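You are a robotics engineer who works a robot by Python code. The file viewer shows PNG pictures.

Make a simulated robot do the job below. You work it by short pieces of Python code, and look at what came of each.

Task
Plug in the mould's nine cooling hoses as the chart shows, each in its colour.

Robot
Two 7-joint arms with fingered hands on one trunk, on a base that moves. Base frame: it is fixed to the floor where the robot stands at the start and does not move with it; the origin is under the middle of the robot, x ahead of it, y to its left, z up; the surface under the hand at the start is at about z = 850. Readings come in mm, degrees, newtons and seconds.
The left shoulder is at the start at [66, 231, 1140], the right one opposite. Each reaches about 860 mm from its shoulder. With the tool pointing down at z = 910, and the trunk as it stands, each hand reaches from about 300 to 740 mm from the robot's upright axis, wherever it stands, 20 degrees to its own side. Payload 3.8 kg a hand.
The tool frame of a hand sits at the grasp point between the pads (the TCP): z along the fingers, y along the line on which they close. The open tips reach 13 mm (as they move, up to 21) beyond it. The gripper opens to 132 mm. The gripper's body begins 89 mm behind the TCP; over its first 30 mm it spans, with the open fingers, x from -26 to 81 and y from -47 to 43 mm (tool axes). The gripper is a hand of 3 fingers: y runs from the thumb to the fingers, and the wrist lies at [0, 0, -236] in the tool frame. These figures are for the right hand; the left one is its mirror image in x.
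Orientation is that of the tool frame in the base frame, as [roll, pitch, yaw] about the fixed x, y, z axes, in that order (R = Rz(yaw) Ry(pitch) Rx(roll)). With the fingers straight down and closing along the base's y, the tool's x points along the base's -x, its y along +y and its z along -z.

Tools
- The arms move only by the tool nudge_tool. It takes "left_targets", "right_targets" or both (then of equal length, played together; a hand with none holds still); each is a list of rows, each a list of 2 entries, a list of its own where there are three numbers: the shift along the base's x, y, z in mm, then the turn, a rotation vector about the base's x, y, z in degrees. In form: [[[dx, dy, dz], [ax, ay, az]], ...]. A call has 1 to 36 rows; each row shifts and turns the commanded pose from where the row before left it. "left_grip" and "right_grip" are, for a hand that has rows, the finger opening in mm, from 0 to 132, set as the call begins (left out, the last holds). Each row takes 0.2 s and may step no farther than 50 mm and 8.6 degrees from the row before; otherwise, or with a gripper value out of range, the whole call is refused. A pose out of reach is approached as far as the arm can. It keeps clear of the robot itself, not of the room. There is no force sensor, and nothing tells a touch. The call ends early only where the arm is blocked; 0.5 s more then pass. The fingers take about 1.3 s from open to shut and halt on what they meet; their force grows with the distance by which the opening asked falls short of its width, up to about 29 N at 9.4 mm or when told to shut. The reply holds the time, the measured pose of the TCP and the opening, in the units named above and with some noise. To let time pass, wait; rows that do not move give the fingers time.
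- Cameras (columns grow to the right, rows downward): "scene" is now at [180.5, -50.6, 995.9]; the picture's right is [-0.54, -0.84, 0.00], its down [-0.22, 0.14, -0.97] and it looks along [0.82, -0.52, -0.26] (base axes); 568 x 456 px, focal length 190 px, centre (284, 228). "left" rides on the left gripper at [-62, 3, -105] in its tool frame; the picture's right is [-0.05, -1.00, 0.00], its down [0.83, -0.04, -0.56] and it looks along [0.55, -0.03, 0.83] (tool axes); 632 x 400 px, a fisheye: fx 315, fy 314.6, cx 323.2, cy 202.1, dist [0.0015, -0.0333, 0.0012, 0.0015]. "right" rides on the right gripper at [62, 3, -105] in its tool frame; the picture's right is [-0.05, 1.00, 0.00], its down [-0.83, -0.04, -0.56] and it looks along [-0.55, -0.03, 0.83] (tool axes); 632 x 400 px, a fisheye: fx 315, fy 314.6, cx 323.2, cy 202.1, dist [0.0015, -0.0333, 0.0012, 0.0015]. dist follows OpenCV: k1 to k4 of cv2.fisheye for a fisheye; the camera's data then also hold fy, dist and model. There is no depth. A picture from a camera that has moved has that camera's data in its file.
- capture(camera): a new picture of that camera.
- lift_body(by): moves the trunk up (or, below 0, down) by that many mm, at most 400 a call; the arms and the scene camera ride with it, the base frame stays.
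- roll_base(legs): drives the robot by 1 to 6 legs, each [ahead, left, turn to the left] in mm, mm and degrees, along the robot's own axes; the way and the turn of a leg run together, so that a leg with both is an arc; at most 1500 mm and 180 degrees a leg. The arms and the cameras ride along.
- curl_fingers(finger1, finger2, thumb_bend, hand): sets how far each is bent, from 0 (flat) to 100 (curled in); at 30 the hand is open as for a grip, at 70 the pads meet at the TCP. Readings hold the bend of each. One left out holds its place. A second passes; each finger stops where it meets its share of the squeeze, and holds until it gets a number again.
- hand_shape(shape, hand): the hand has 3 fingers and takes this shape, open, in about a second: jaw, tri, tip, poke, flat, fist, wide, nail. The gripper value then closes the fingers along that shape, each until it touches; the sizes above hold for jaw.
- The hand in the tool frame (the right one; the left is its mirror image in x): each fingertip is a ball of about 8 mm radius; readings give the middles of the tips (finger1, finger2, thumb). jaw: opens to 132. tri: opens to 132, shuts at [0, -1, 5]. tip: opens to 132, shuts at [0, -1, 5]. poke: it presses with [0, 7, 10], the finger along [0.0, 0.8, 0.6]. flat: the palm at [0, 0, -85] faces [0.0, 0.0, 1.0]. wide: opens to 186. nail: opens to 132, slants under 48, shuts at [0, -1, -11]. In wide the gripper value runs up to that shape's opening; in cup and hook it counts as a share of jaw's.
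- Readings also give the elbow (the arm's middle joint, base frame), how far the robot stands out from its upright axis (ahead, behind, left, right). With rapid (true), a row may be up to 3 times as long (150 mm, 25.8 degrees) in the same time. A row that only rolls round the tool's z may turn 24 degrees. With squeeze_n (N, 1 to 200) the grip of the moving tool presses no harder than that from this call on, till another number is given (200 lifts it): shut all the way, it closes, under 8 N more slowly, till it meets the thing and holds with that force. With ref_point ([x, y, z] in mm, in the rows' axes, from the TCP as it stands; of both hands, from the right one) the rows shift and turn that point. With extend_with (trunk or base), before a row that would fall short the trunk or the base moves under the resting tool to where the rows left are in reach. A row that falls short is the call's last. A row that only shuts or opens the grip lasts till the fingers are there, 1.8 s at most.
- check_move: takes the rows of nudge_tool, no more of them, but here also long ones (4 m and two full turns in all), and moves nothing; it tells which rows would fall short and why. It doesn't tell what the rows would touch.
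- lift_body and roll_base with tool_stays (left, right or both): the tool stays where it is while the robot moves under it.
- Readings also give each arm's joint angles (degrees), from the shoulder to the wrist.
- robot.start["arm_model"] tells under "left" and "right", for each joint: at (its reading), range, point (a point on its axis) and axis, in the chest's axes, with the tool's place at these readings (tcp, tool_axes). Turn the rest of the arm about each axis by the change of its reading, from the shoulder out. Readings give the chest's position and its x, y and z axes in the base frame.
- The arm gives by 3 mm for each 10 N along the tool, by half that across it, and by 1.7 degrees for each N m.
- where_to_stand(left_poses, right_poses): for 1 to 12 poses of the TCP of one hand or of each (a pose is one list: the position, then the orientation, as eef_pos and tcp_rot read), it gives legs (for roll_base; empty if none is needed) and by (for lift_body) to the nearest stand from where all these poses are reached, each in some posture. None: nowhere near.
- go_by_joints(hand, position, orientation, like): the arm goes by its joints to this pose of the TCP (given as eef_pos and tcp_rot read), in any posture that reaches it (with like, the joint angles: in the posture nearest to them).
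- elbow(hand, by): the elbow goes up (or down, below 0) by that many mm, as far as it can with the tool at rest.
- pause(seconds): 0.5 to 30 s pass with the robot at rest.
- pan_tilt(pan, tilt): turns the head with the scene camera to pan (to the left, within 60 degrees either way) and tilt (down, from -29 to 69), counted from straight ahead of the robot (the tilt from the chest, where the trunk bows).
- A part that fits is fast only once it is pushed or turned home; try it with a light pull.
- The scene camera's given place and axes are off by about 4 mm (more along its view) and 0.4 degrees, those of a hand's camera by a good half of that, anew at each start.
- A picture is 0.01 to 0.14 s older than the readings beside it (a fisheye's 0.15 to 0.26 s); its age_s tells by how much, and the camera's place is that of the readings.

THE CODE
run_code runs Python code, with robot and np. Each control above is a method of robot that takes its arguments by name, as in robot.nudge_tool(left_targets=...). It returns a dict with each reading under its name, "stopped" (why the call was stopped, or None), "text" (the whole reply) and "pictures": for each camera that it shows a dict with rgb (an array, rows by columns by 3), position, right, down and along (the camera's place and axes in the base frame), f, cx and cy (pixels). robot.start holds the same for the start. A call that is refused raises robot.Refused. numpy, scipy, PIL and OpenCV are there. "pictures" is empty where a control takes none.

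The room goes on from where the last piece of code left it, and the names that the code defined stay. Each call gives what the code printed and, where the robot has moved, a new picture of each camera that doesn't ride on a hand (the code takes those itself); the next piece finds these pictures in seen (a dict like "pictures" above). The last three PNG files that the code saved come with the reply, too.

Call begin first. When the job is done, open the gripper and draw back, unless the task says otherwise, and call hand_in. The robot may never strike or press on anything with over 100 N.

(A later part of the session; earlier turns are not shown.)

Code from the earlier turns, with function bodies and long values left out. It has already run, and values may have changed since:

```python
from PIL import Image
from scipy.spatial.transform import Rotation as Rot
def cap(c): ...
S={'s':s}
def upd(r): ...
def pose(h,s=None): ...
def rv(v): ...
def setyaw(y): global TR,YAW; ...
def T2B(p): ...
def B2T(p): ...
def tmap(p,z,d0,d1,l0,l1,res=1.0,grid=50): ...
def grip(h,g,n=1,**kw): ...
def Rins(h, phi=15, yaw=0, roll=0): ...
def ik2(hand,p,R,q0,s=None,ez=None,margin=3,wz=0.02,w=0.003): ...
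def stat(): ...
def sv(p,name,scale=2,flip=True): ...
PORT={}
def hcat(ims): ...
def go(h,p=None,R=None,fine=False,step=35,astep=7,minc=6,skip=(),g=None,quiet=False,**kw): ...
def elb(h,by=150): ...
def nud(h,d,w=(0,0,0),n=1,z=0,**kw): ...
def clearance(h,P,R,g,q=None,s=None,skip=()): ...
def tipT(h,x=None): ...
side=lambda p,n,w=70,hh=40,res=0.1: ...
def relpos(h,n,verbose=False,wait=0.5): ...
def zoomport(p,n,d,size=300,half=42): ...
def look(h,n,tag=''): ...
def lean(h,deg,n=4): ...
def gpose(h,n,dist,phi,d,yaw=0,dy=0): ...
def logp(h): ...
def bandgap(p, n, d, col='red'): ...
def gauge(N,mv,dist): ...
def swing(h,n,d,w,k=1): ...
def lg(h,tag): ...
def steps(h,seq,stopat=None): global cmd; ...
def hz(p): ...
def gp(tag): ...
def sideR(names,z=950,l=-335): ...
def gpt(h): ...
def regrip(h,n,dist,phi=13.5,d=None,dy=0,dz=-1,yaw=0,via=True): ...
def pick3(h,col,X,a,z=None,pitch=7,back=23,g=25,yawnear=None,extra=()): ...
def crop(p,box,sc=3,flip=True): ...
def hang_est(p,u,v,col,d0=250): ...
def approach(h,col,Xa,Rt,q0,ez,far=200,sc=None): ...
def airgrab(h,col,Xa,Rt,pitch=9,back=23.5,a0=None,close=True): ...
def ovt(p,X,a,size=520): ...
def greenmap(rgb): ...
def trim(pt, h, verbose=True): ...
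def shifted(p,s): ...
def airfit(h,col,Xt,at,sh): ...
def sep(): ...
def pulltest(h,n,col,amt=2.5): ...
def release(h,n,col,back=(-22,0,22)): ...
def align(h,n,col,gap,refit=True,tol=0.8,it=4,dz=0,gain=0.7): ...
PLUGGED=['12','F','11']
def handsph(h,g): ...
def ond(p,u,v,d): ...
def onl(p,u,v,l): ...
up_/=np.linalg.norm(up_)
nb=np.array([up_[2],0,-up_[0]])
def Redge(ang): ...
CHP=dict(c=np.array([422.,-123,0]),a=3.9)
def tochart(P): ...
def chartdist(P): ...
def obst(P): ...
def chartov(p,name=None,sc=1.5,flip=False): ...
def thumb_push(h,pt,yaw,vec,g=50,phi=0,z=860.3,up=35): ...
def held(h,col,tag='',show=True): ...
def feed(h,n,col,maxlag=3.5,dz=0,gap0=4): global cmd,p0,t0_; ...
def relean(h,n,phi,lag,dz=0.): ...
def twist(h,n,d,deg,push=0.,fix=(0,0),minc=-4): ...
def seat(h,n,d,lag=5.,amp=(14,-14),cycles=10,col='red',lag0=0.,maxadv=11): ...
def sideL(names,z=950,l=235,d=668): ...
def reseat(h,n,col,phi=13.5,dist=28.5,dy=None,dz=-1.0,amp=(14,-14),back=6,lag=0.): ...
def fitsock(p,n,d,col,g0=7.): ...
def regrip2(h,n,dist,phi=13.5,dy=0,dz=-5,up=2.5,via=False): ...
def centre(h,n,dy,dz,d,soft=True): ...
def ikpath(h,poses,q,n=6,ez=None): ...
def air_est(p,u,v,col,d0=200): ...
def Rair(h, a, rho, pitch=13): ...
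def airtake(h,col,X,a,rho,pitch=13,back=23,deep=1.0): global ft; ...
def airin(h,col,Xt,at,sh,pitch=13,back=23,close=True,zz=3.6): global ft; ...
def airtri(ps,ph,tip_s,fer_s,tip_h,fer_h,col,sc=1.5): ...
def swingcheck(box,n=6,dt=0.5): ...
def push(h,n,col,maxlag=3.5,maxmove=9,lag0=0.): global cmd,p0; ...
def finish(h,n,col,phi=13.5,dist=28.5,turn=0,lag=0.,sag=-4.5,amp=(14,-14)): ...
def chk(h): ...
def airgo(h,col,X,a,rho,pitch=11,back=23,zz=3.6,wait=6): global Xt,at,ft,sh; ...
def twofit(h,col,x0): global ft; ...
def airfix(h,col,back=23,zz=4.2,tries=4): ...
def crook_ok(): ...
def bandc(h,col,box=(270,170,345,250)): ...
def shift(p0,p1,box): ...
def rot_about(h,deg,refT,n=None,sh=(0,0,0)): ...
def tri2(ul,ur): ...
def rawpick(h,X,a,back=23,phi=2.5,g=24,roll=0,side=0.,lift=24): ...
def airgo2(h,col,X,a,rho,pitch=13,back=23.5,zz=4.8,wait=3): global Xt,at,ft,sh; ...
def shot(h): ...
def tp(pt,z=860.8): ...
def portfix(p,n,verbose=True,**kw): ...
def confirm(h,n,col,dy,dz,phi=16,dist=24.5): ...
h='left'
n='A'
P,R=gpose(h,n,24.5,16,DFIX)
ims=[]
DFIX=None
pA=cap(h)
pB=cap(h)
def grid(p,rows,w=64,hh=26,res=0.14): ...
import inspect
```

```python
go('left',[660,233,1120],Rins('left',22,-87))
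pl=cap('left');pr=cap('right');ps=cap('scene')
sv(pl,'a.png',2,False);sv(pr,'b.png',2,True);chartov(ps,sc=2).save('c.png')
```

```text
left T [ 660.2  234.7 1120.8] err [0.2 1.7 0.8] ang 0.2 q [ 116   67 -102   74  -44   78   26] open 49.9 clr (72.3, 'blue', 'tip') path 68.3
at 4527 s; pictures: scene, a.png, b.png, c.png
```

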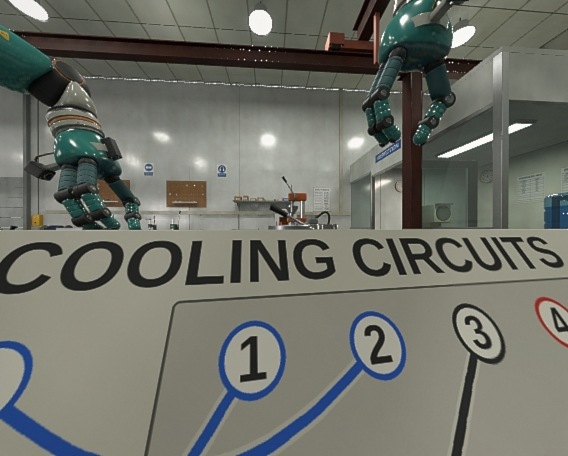

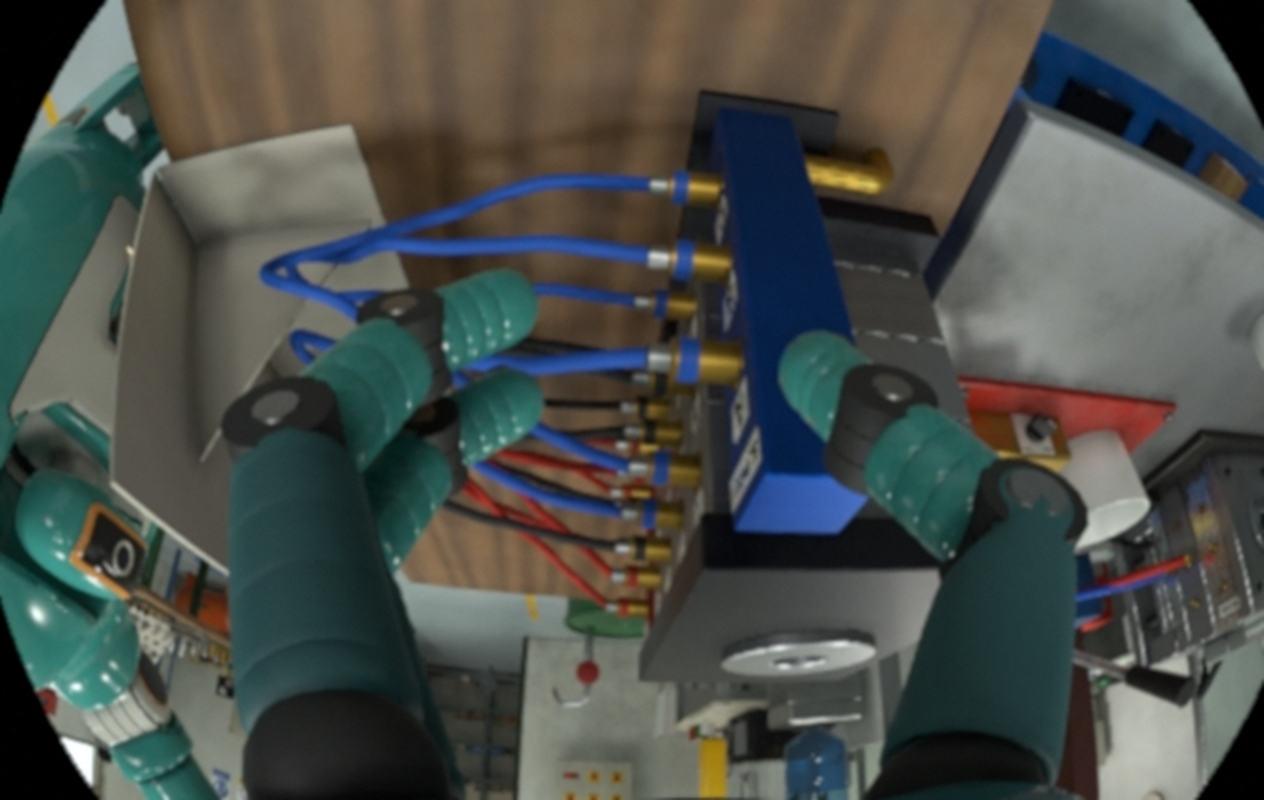

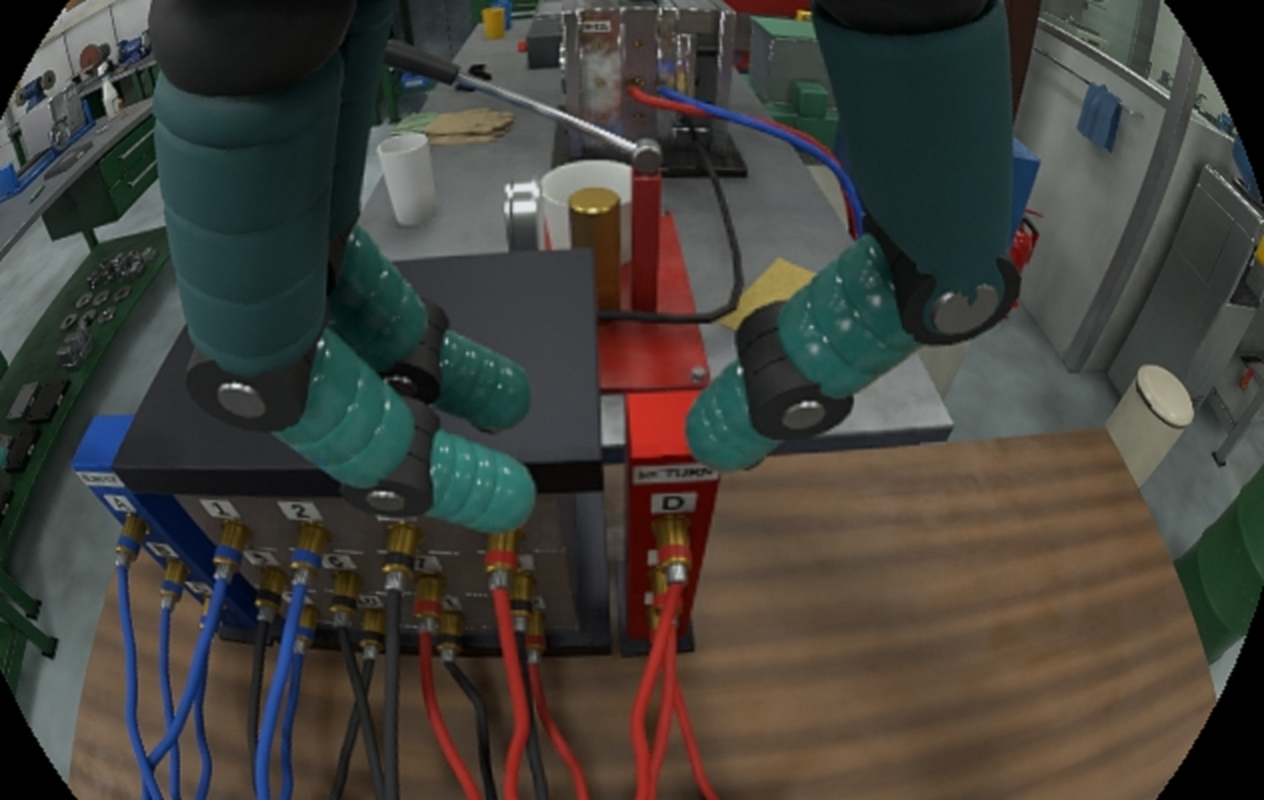

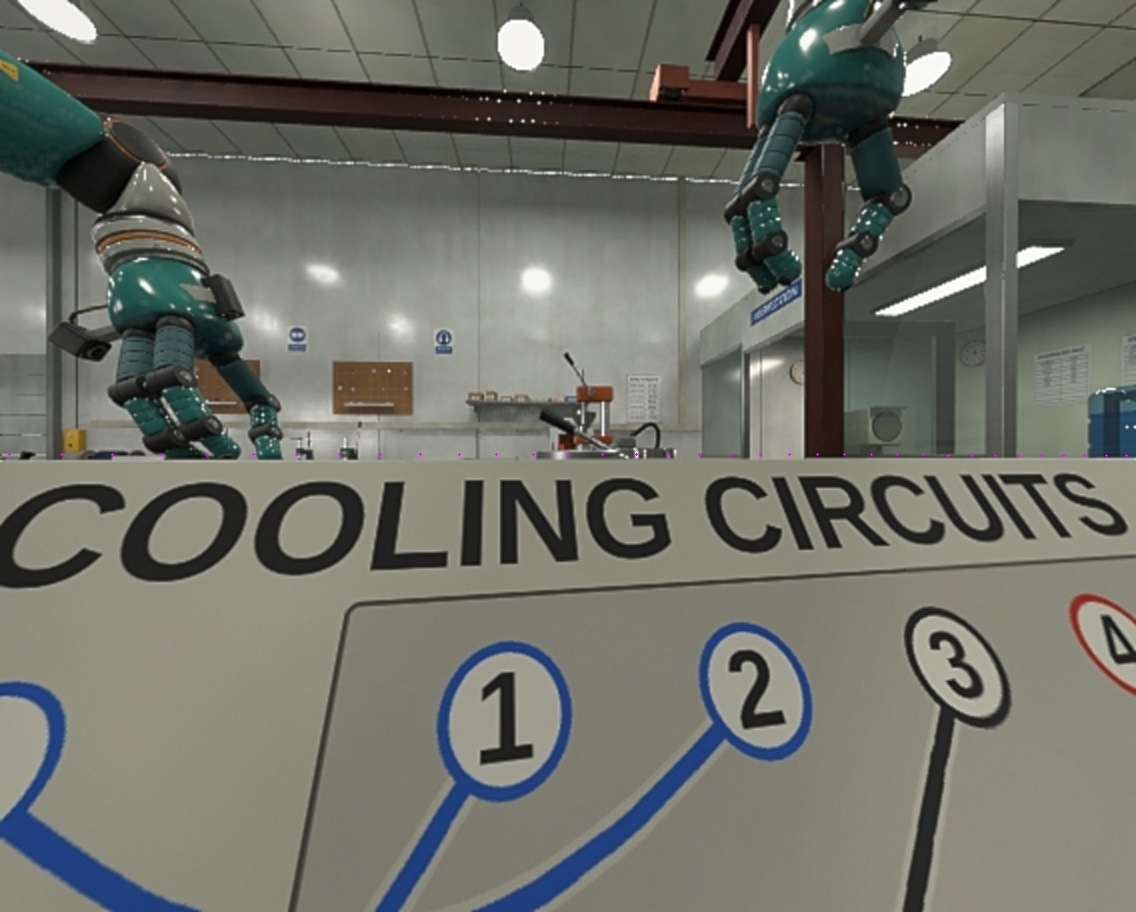

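```python
go('right',[630,-330,1200],Rins('right',20,50))
go('right',[650,-330,1090],Rins('right',25,85))
go('right',[672,-330,1010],Rins('right',25,85),fine=True)
upd(robot.pause(seconds=0.6))
pr=cap('right'); sv(pr,'a.png',2,False)
print(list(PORT.keys()))
grid(pr,[['3','4','D'],['7','8','E'],['11','12','F']]).save('b.png')
```

```text
right T [ 628.4 -328.7 1203.3] err [-1.6  1.3  3.3] ang 0.4 q [ 134   85 -112   86  -52   79   62] open 31.0 clr (132.8, 'red', 'tip') path 129.7
right T [ 650.  -329.6 1088.3] err [ 0.   0.4 -1.7] ang 0.3 q [ 113   78 -109   75  -41   76   15] open 31.0 clr (67.5, 'red', 'tip') path 67.9
right T [ 671.3 -329.8 1009.9] err [-0.7  0.2 -0.1] ang 0.3 q [ 103   74 -108   71  -40   69   10] open 31.0 clr (62.7, 'red', 'tip') path 62.7
['A', 'D', '1', '2', '3', '4', 'B', 'E', '5', '6', '7', '8', 'C', 'F', '9', '10', '11', '12']
at 4535 s; pictures: scene, a.png, b.png
```

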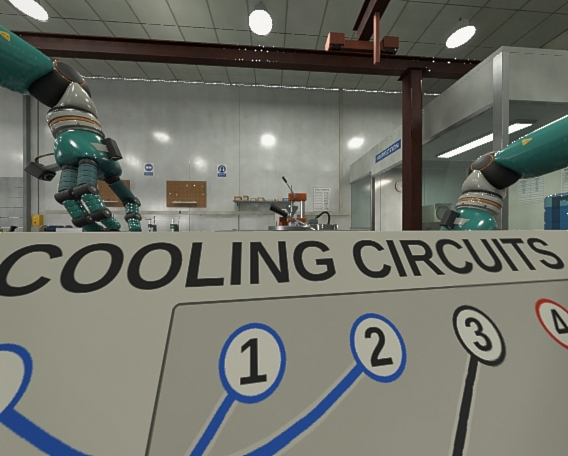

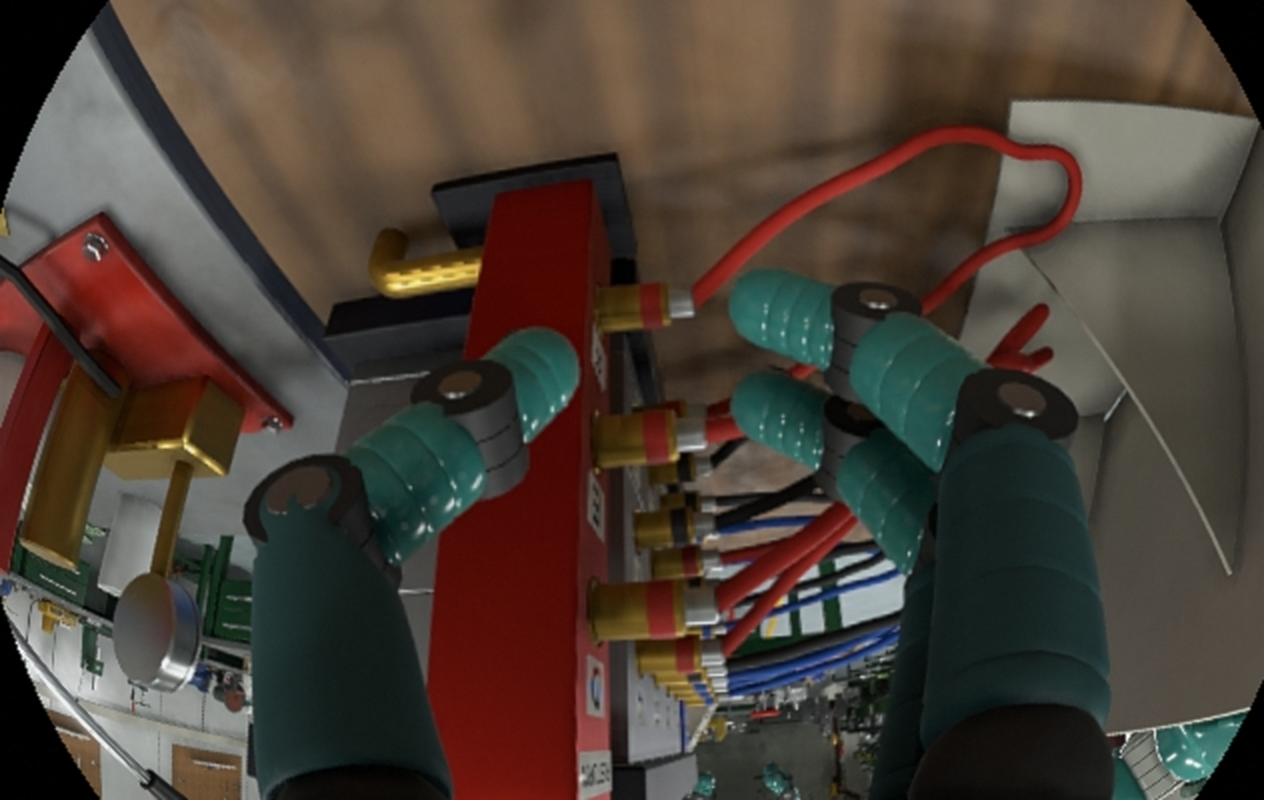

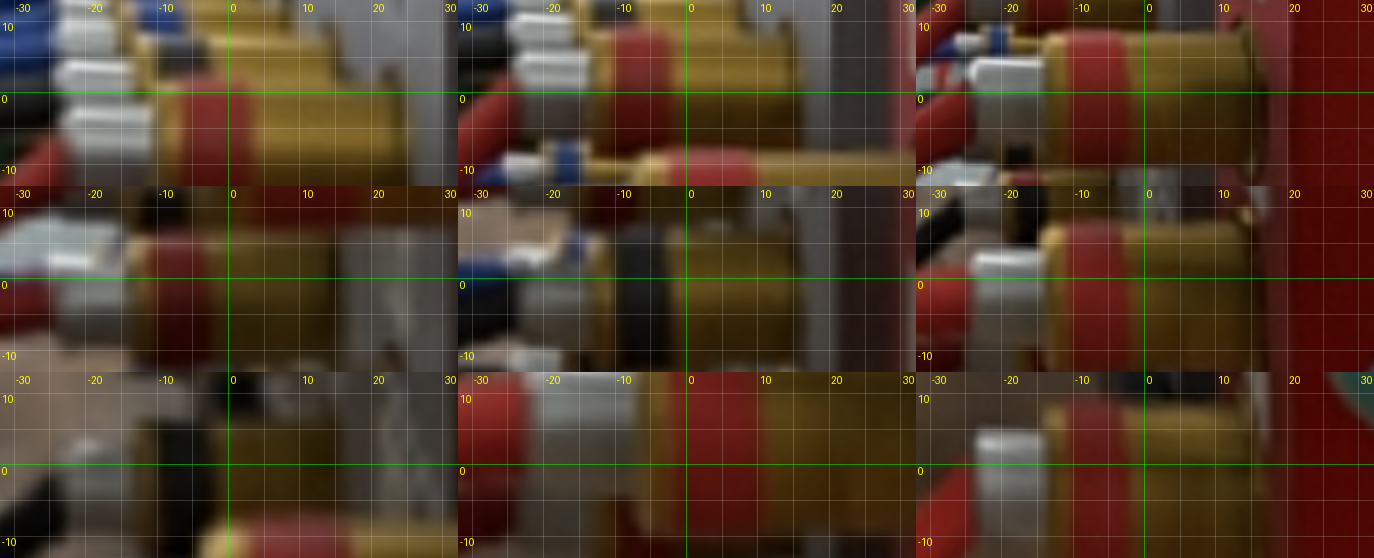

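```python
go('right',[672,-330,975],Rins('right',25,85),fine=True)
upd(robot.pause(seconds=0.6))
pr=cap('right'); sv(pr,'a.png',2,False)
grid(pr,[['3','4','D'],['7','8','E'],['11','12','F']]).save('b.png')
```

```text
right T [ 674.4 -331.2  974.9] err [ 2.4 -1.2 -0.1] ang 0.3 q [ 100   72 -110   71  -39   65    7] open 31.0 clr (63.7, 'red', 'tip') path 62.7
at 4540 s; pictures: scene, a.png, b.png
```

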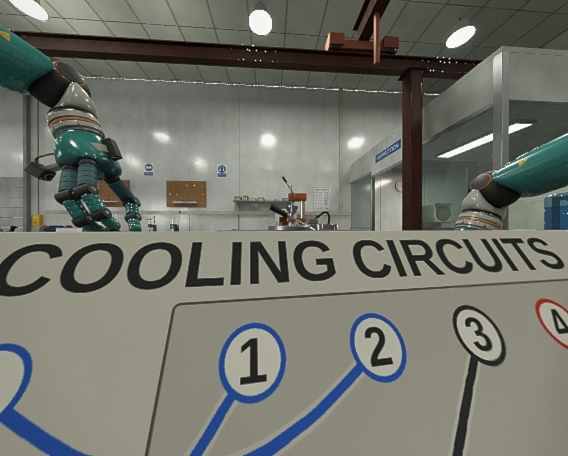

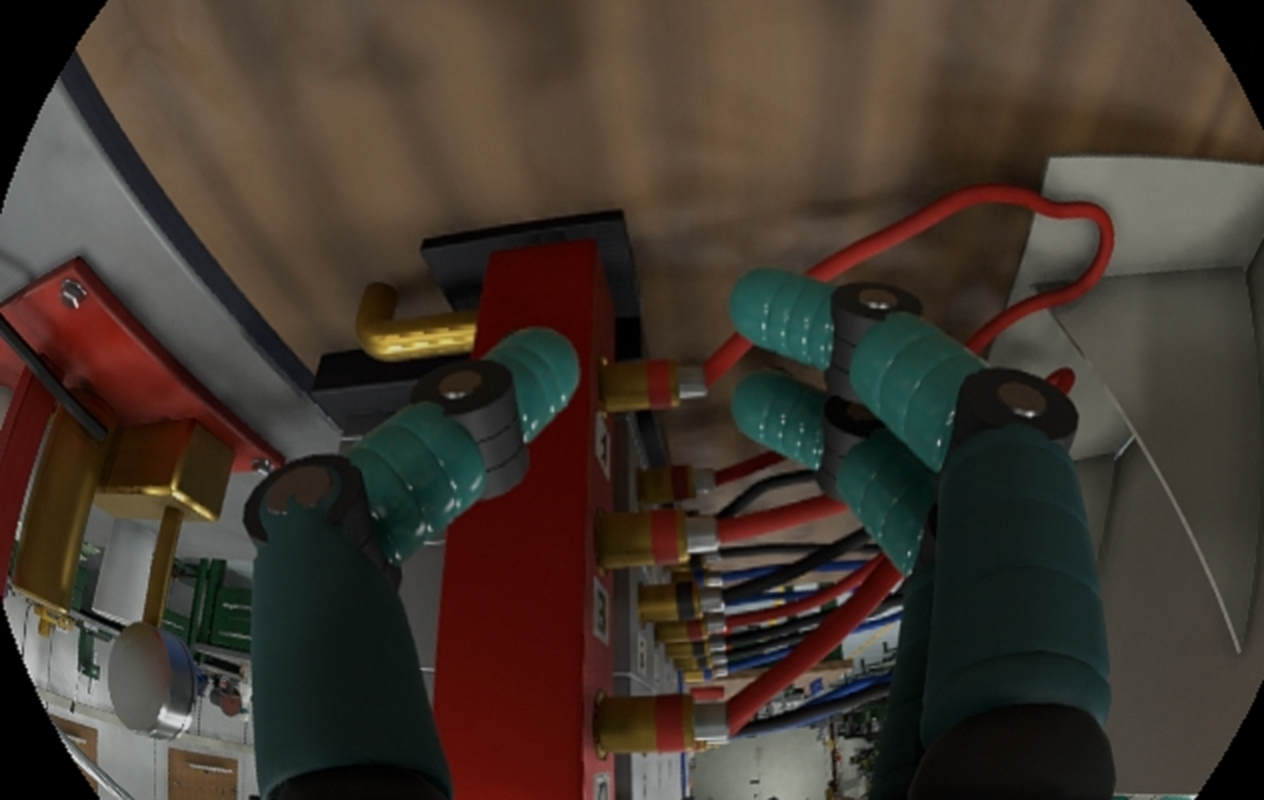

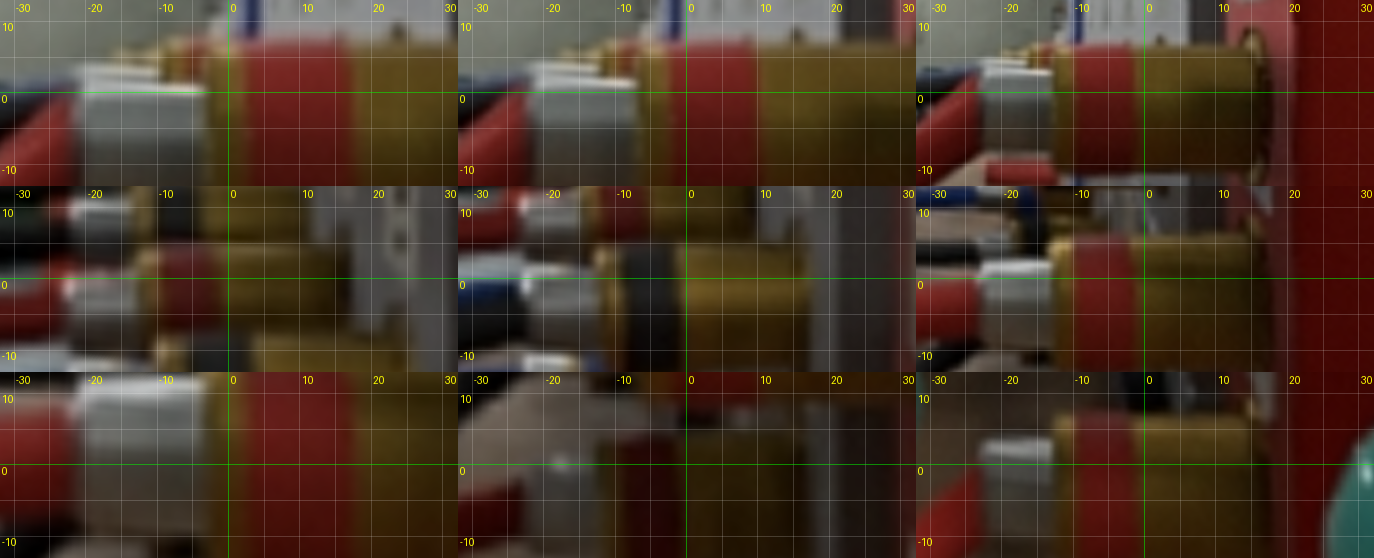

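```python
go('right',[650,-330,1100],Rins('right',25,85))
go('right',[620,-300,1200],Rins('right',10,45))
go('right',[590,-230,1190],Rins('right',-20,0),g=100)
go('left',[630,200,1200],Rins('left',10,-45))
go('left',[580,60,1190],Rins('left',-20,0),g=100)
upd(robot.pause(seconds=0.8))
pl=cap('left');pr=cap('right')
hcat([tmap(pl,855,380,720,-420,200),tmap(pr,855,380,720,-420,200)]).save('a.png')
chartov(pl,sc=2,flip=True).save('b.png');chartov(pr,sc=2,flip=True).save('c.png')
```

```text
right T [ 650.2 -329.6 1100.8] err [0.2 0.4 0.8] ang 0.4 q [ 113   78 -108   73  -40   78   14] open 31.0 clr (67.5, 'red', 'tip') path 63.6
right T [ 618.5 -298.2 1201.3] err [-1.5  1.8  1.3] ang 0.3 q [ 136   76 -115   84  -53   85   73] open 31.0 clr (123.2, 'red', 'tip') path 68.4
right T [ 589.5 -232.6 1187.6] err [-0.5 -2.6 -2.4] ang 0.3 q [ 134   53 -124   66  -35  105  116] open 98.3 clr (106.8, 'top', 'tip') path 107.7
left T [ 627.4  198.5 1198.7] err [-2.6 -1.5 -1.3] ang 0.1 q [ 135   63 -113   83  -49   80   81] open 49.9 clr (117.3, 'blue', 'tip') path 74.6
left T [ 580.5   61.2 1188.6] err [ 0.5  1.2 -1.4] ang 0.4 q [ 133   31 -117   55  -27  104  128] open 98.1 clr (114.5, 'top', 'tip') path 109.2
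at 4550 s; pictures: scene, a.png, b.png, c.png
```

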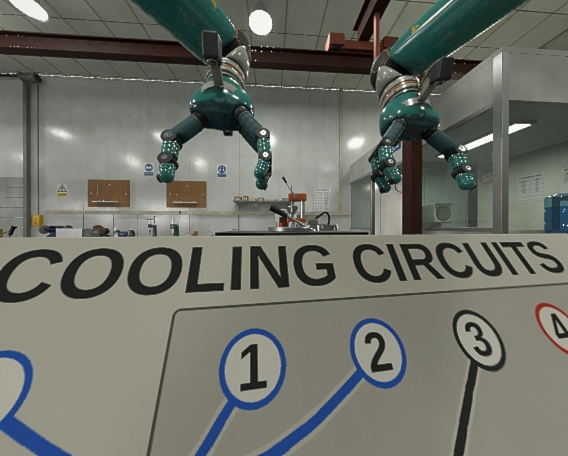

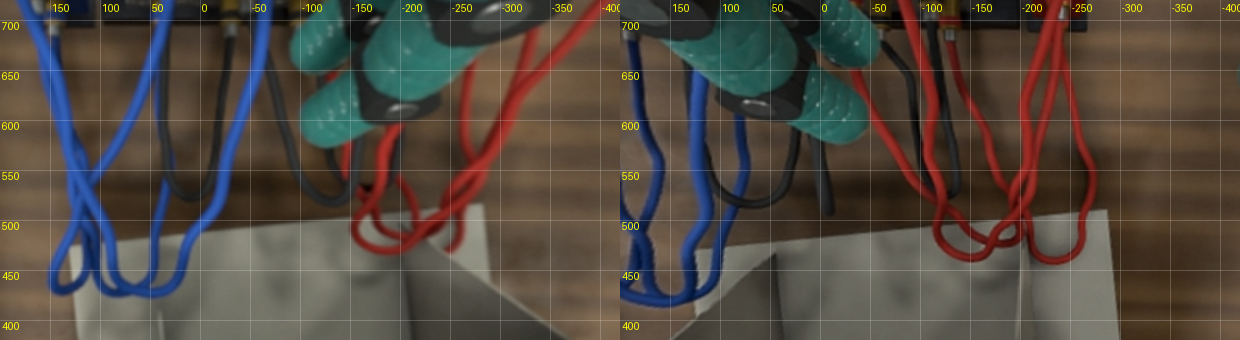

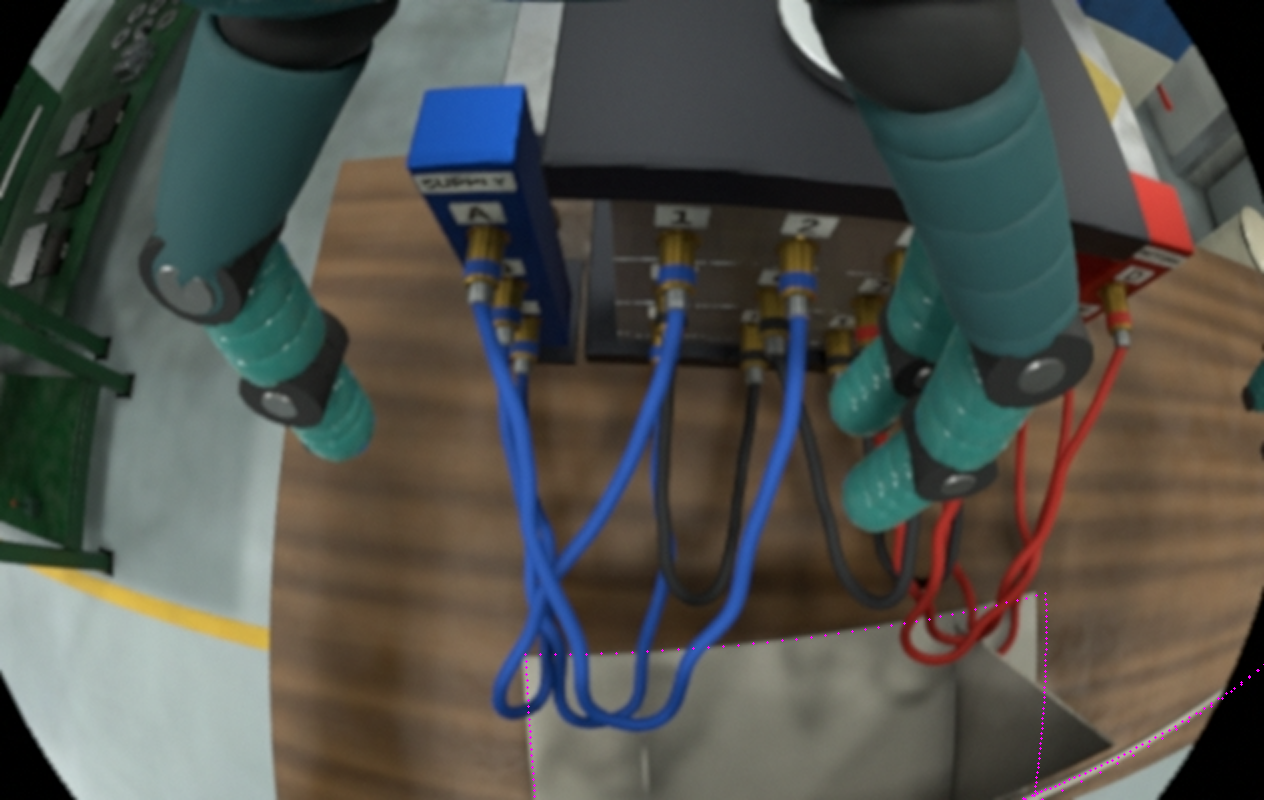

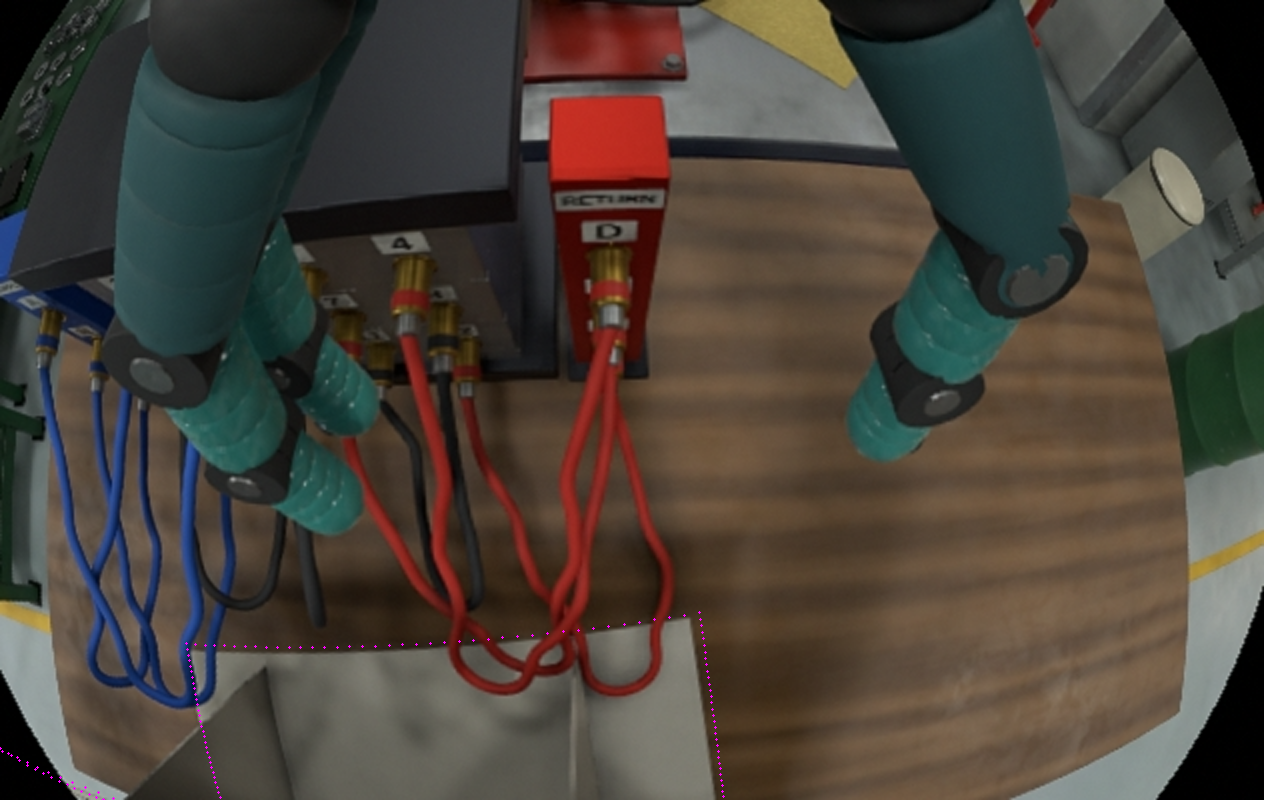

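```python
CHP['c']=np.array([397.,-88.,0]); CHP['a']=5.2
def fromchart(Q): return (np.array(Q,float)-np.array([443.5,-128.5,0]))@rv([0,0,CHP['a']]).T+CHP['c']
print(nb,up_)
E=fromchart([347+152*(148/265),84,1000]); print(E)
Rg=TR@rv([0,0,CHP['a']])@TR.T@Redge(0)
print(TR.T@Rg); print(TR.T@pose('left')[1])
s=S['s']; q=np.array(s['left_joint angles'])
seq=[([540,230,1200],Rins('left',-10,-45)),([440,230,1130],None),(E+[-8,90,0],Rg),(E+[0,-15,0],Rg),(np.array([432,69,1000]),Redge(0))]
R0=Rins('left',-10,-45); Rmid=rv(Rot.from_matrix(Rg@R0.T).as_rotvec(degrees=True)*0.6)@R0
print(np.linalg.norm(Rot.from_matrix(Rg@R0.T).as_rotvec(degrees=True)))
for p_,R_ in seq:
    R_=Rmid if R_ is None else R_
    q,e,a=ik2('left',T2B(p_),R_,q,s,margin=0.5,w=0.02)
    print(np.round(p_),np.round(q),e,a,clearance('left',T2B(p_),R_,60,q,s)[:2])
```

```text
[ 0.9  0.  -0.5] [0.5 0.  0.9]
[ 366.2  122.6 1000. ]
[[-0.5  0.9  0.1]
 [-0.   0.1 -1. ]
 [-0.9 -0.5  0. ]]
[[ 0.9 -0.  -0.3]
 [-0.  -1.   0. ]
 [-0.3 -0.  -0.9]]
168.94188709534768
[ 540  230 1200] [ 138.   64. -112.   91.  -50.   98.   88.] 0.005299042101947609 0.0017361101416561132 [(123.0, 'chart', 'tip'), (176.2, 'rib', 'dj')]
[ 440  230 1130] [ 121.   76. -134.   93.    2.   98.  136.] 0.002670107785981743 0.0014591329438776283 [(68.8, 'chart', 'tip'), (146.3, 'rib', 'tip')]
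[ 358.  213. 1000.] [  94.   96. -146.  123.   26.   65.  137.] 0.004984962837519341 0.0018544309883916058 [(82.5, 'chart', 'tip'), (100.6, 'table', 'mj')]
[ 366.  108. 1000.] [  88.   83. -136.  134.   45.   49.  121.] 0.005950338194688298 0.0013864447463435654 [(25.8, 'chart', 'tip'), (52.1, 'rib', 'tip')]
[ 432   69 1000] [  92.   70. -129.  122.   48.   52.  131.] 0.0020992920923655236 0.0006695667051412812 [(-8.8, 'chart', 'mj'), (5.4, 'rib', 'tip')]
at 4550 s; pictures: none, as the robot has not moved
```

```python
go('left',[540,230,1200],R0,g=60)
go('left',[440,240,1130],Rmid)
go('left',E+[-8,90,0],Rg,fine=True)
upd(robot.pause(seconds=0.6))
pl=cap('left'); chartov(pl,sc=2).save('a.png')
print(np.round(B2T(np.array(pl['position']))))
```

```text
left T [ 539.3  226.8 1202.6] err [-0.7 -3.2  2.6] ang 0.3 q [ 142   63 -115   91  -48   97   87] open 60.2 clr (122.4, 'chart', 'tip') path 99.0
left T [ 440.7  240.6 1129. ] err [ 0.7  0.6 -1. ] ang 0.4 q [ 116   80 -125   93   -2   99  140] open 60.4 clr (78.2, 'chart', 'tip') path 77.6
left T [ 356.9  212.  1002.4] err [-1.3 -0.5  2.4] ang 0.5 q [  78  100 -126  124   21   63  143] open 60.4 clr (81.0, 'chart', 'tip') path 70.2
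[ 382.  321. 1053.]
at 4561 s; pictures: scene, a.png
```

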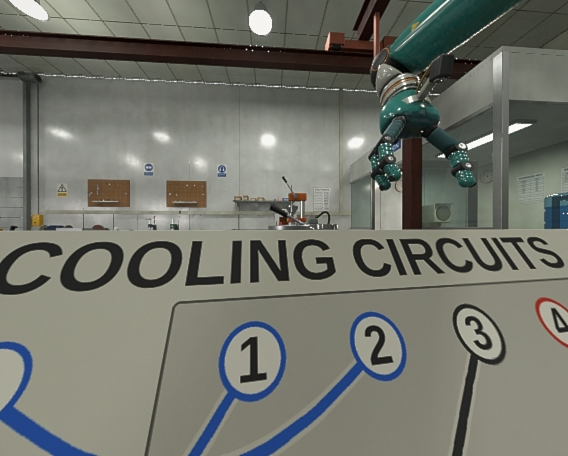

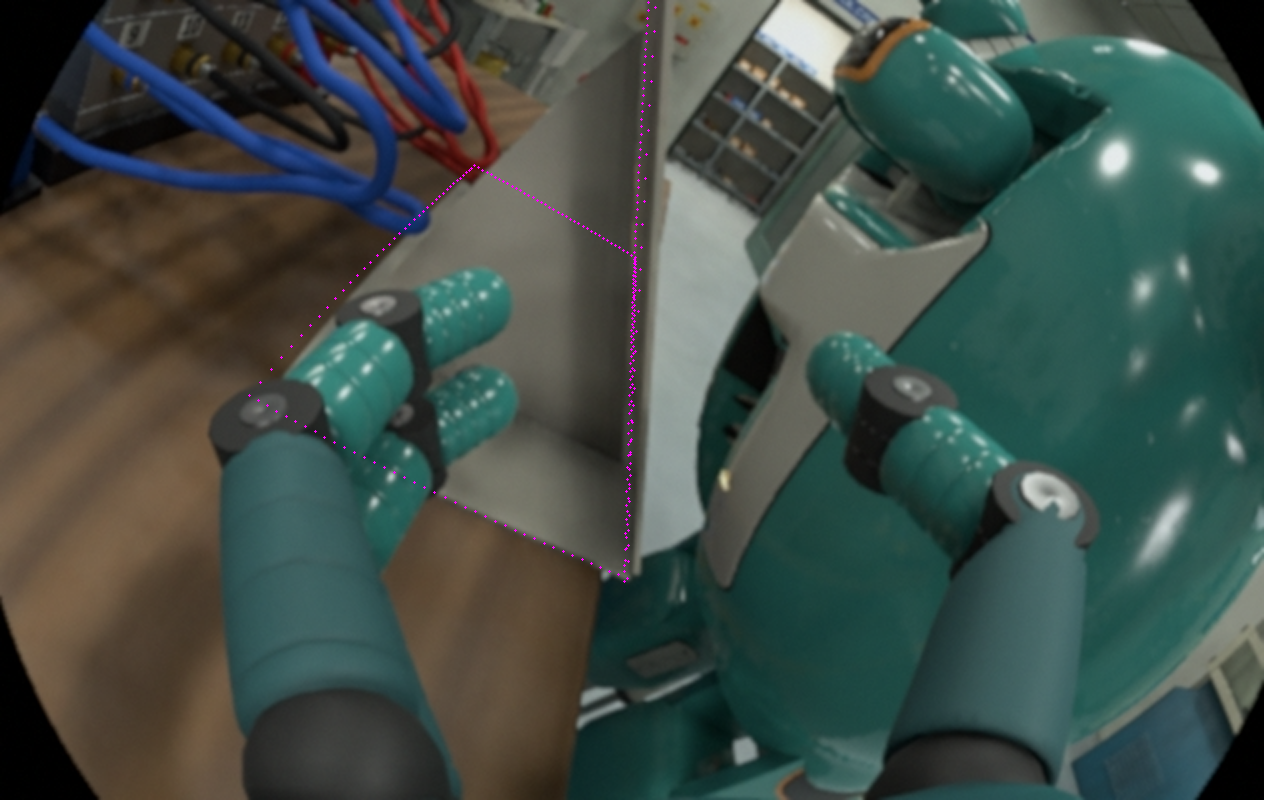

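```python
u=rv([0,0,CHP['a']])@np.array([0,-1,0.]); nbb=rv([0,0,CHP['a']])@nb
G=E+u*18-nbb*2.5
go('left',G-u*40,Rg,g=44,step=20)
go('left',G,Rg,step=12,fine=True,skip=('chart',))
upd(robot.pause(seconds=0.6))
pl=cap('left'); chartov(pl,sc=2).save('a.png')
```

```text
left T [ 360.9  144.  1001. ] err [-1.1 -0.3 -0.2] ang 0.2 q [  76   93 -122  132   30   50  135] open 41.6 clr (19.4, 'chart', 'tip') path 28.5
left T [363.8 104.2 999.8] err [-1.8 -0.3 -1.4] ang 0.3 q [  74   87 -118  135   38   44  129] open 44.0 clr (29.2, 'chart', 'md') path 29.4
at 4567 s; pictures: scene, a.png
```

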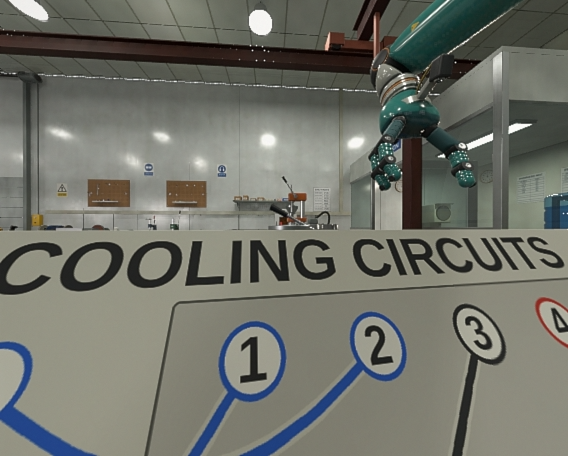

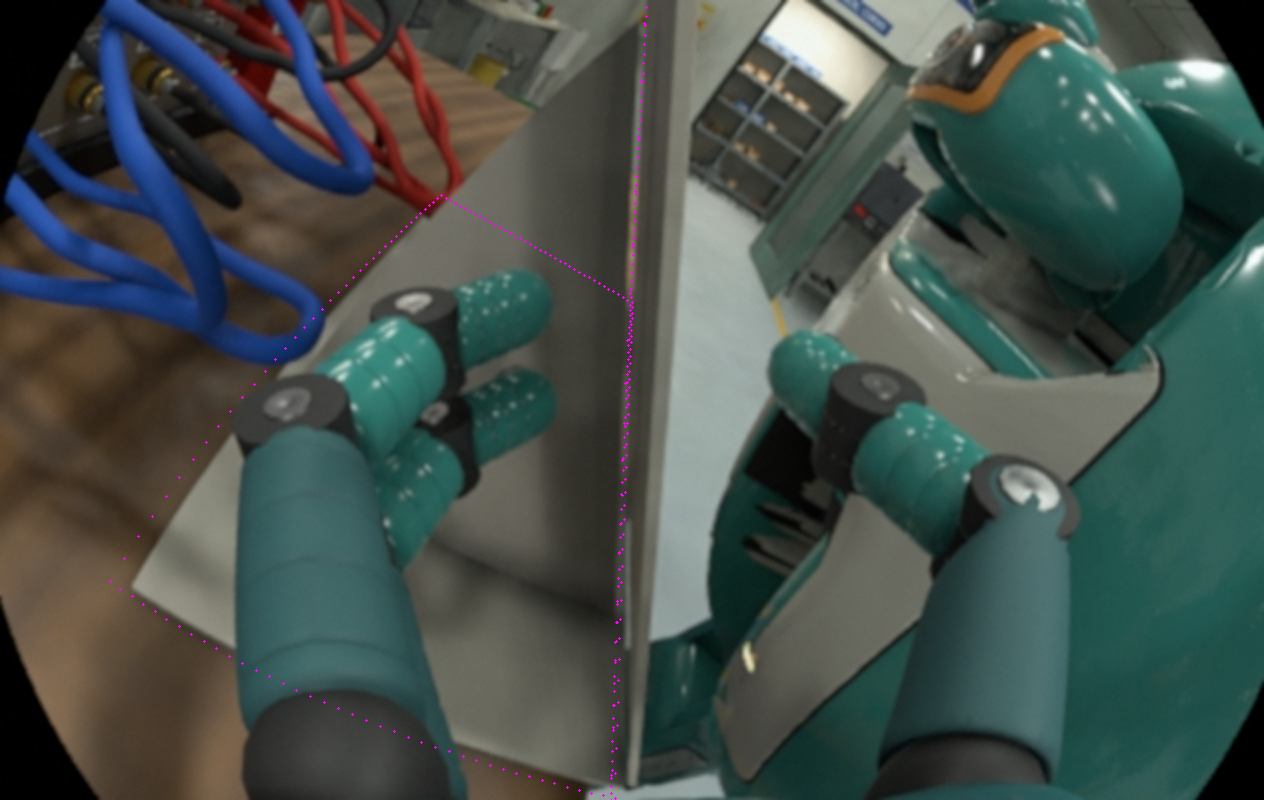

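```python
r=grip('left',20,n=3,squeeze_n=12); r=grip('left',0,n=5,squeeze_n=12); print(r['left_opening'],B2T(r['left_eef_pos']))
def slide(dd,dl,da=0,n=6):
    p0=B2T(pose('left')[0]); 
    r=nud('left',[dd,dl,0],[0,0,da],n=n,z=2)
    p1=B2T(pose('left')[0])
    c=CHP['c']; c=np.array([p1[0],p1[1],0])+rv([0,0,da])@(c-np.array([p0[0],p0[1],0]))
    CHP['c']=c; CHP['a']+=da
    print(p1,r['left_opening'],CHP)
slide(18,-22,0,n=8)
upd(robot.pause(seconds=0.6))
pl=cap('left');pr=cap('right')
tmap(pr,855,380,720,-420,200,res=0.6).save('a.png')
chartov(pl,sc=2).save('b.png');chartov(pr,sc=2,flip=True).save('c.png')
```

```text
0.3 [363.8 104.1 999.9]
[ 382.9   81.1 1000.6] 0.3 {'c': array([ 416.1, -110.9,    0. ]), 'a': 5.2}
at 4574 s; pictures: scene, a.png, b.png, c.png
```

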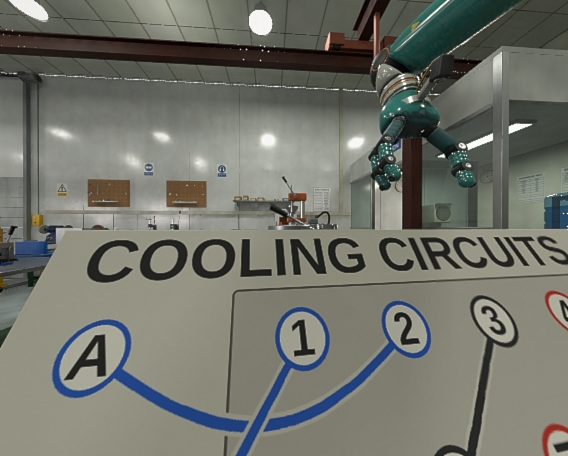

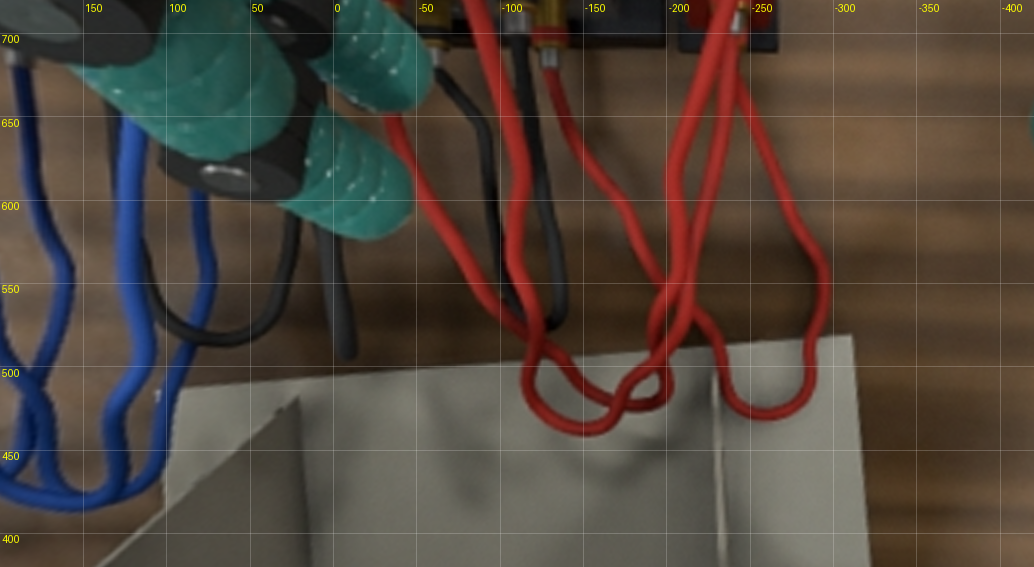

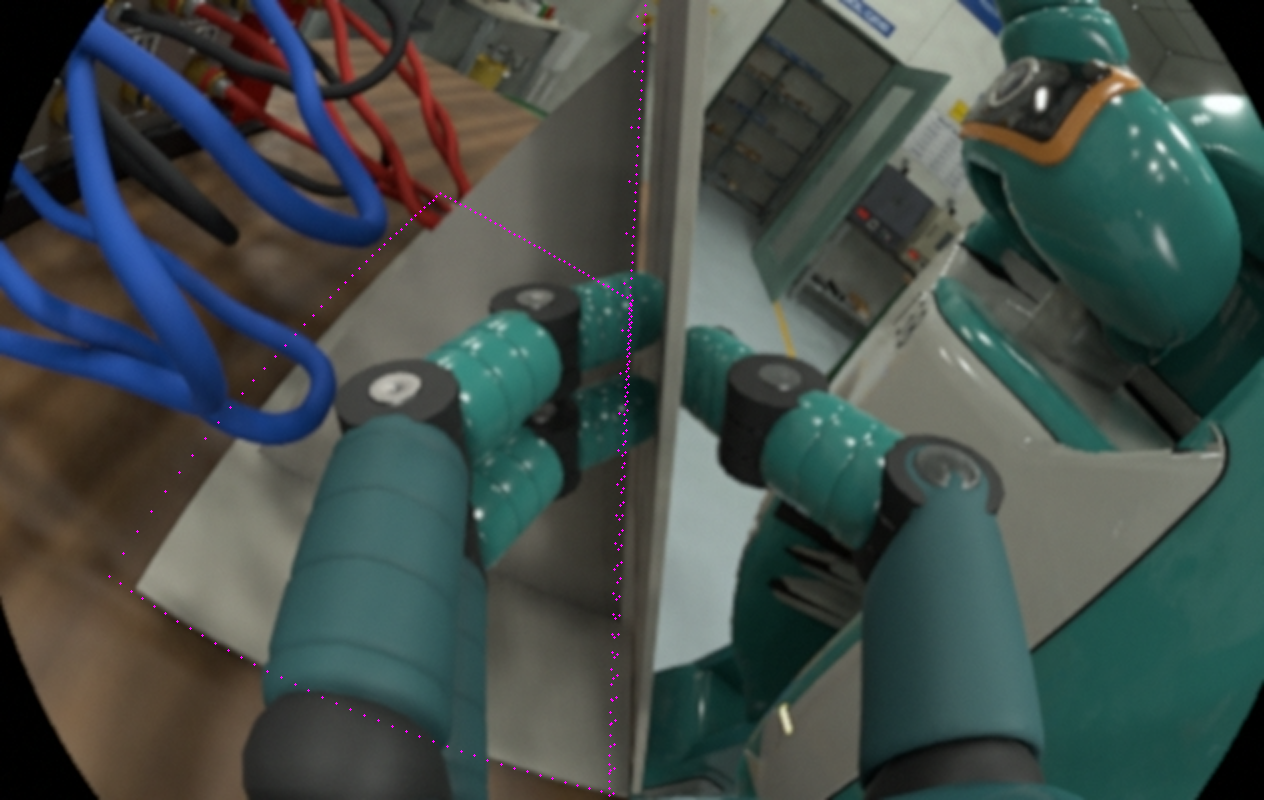

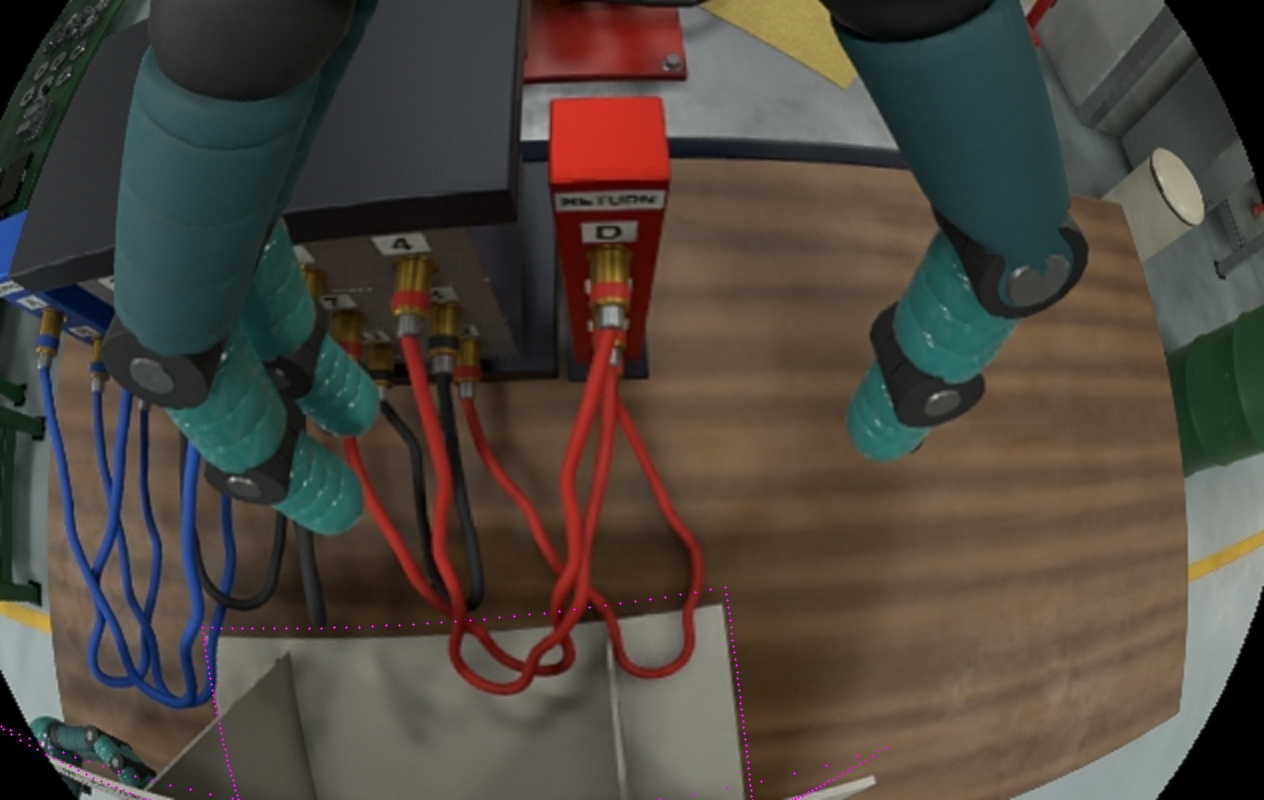

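```python
slide(26,-10,-3,n=10)
slide(20,-5,-2,n=8)
upd(robot.pause(seconds=0.6))
pl=cap('left');pr=cap('right')
CH0={'c':np.array([443.5,-128.5,0]),'a':0.}
keep=dict(CHP); CHP.update(CH0)
tmap(pr,855,380,720,-420,200,res=0.6).save('a.png')
chartov(pl,sc=2).save('b.png');chartov(pr,sc=2,flip=True).save('c.png')
CHP.update(keep)
```

```text
[ 410.8   69.8 1001.6] 0.3 {'c': array([ 433.9, -123.7,    0. ]), 'a': 2.2}
[ 427.7   64.9 1002. ] 0.3 {'c': array([ 444. , -129.3,    0. ]), 'a': 0.20000000000000018}
at 4579 s; pictures: scene, a.png, b.png, c.png
```

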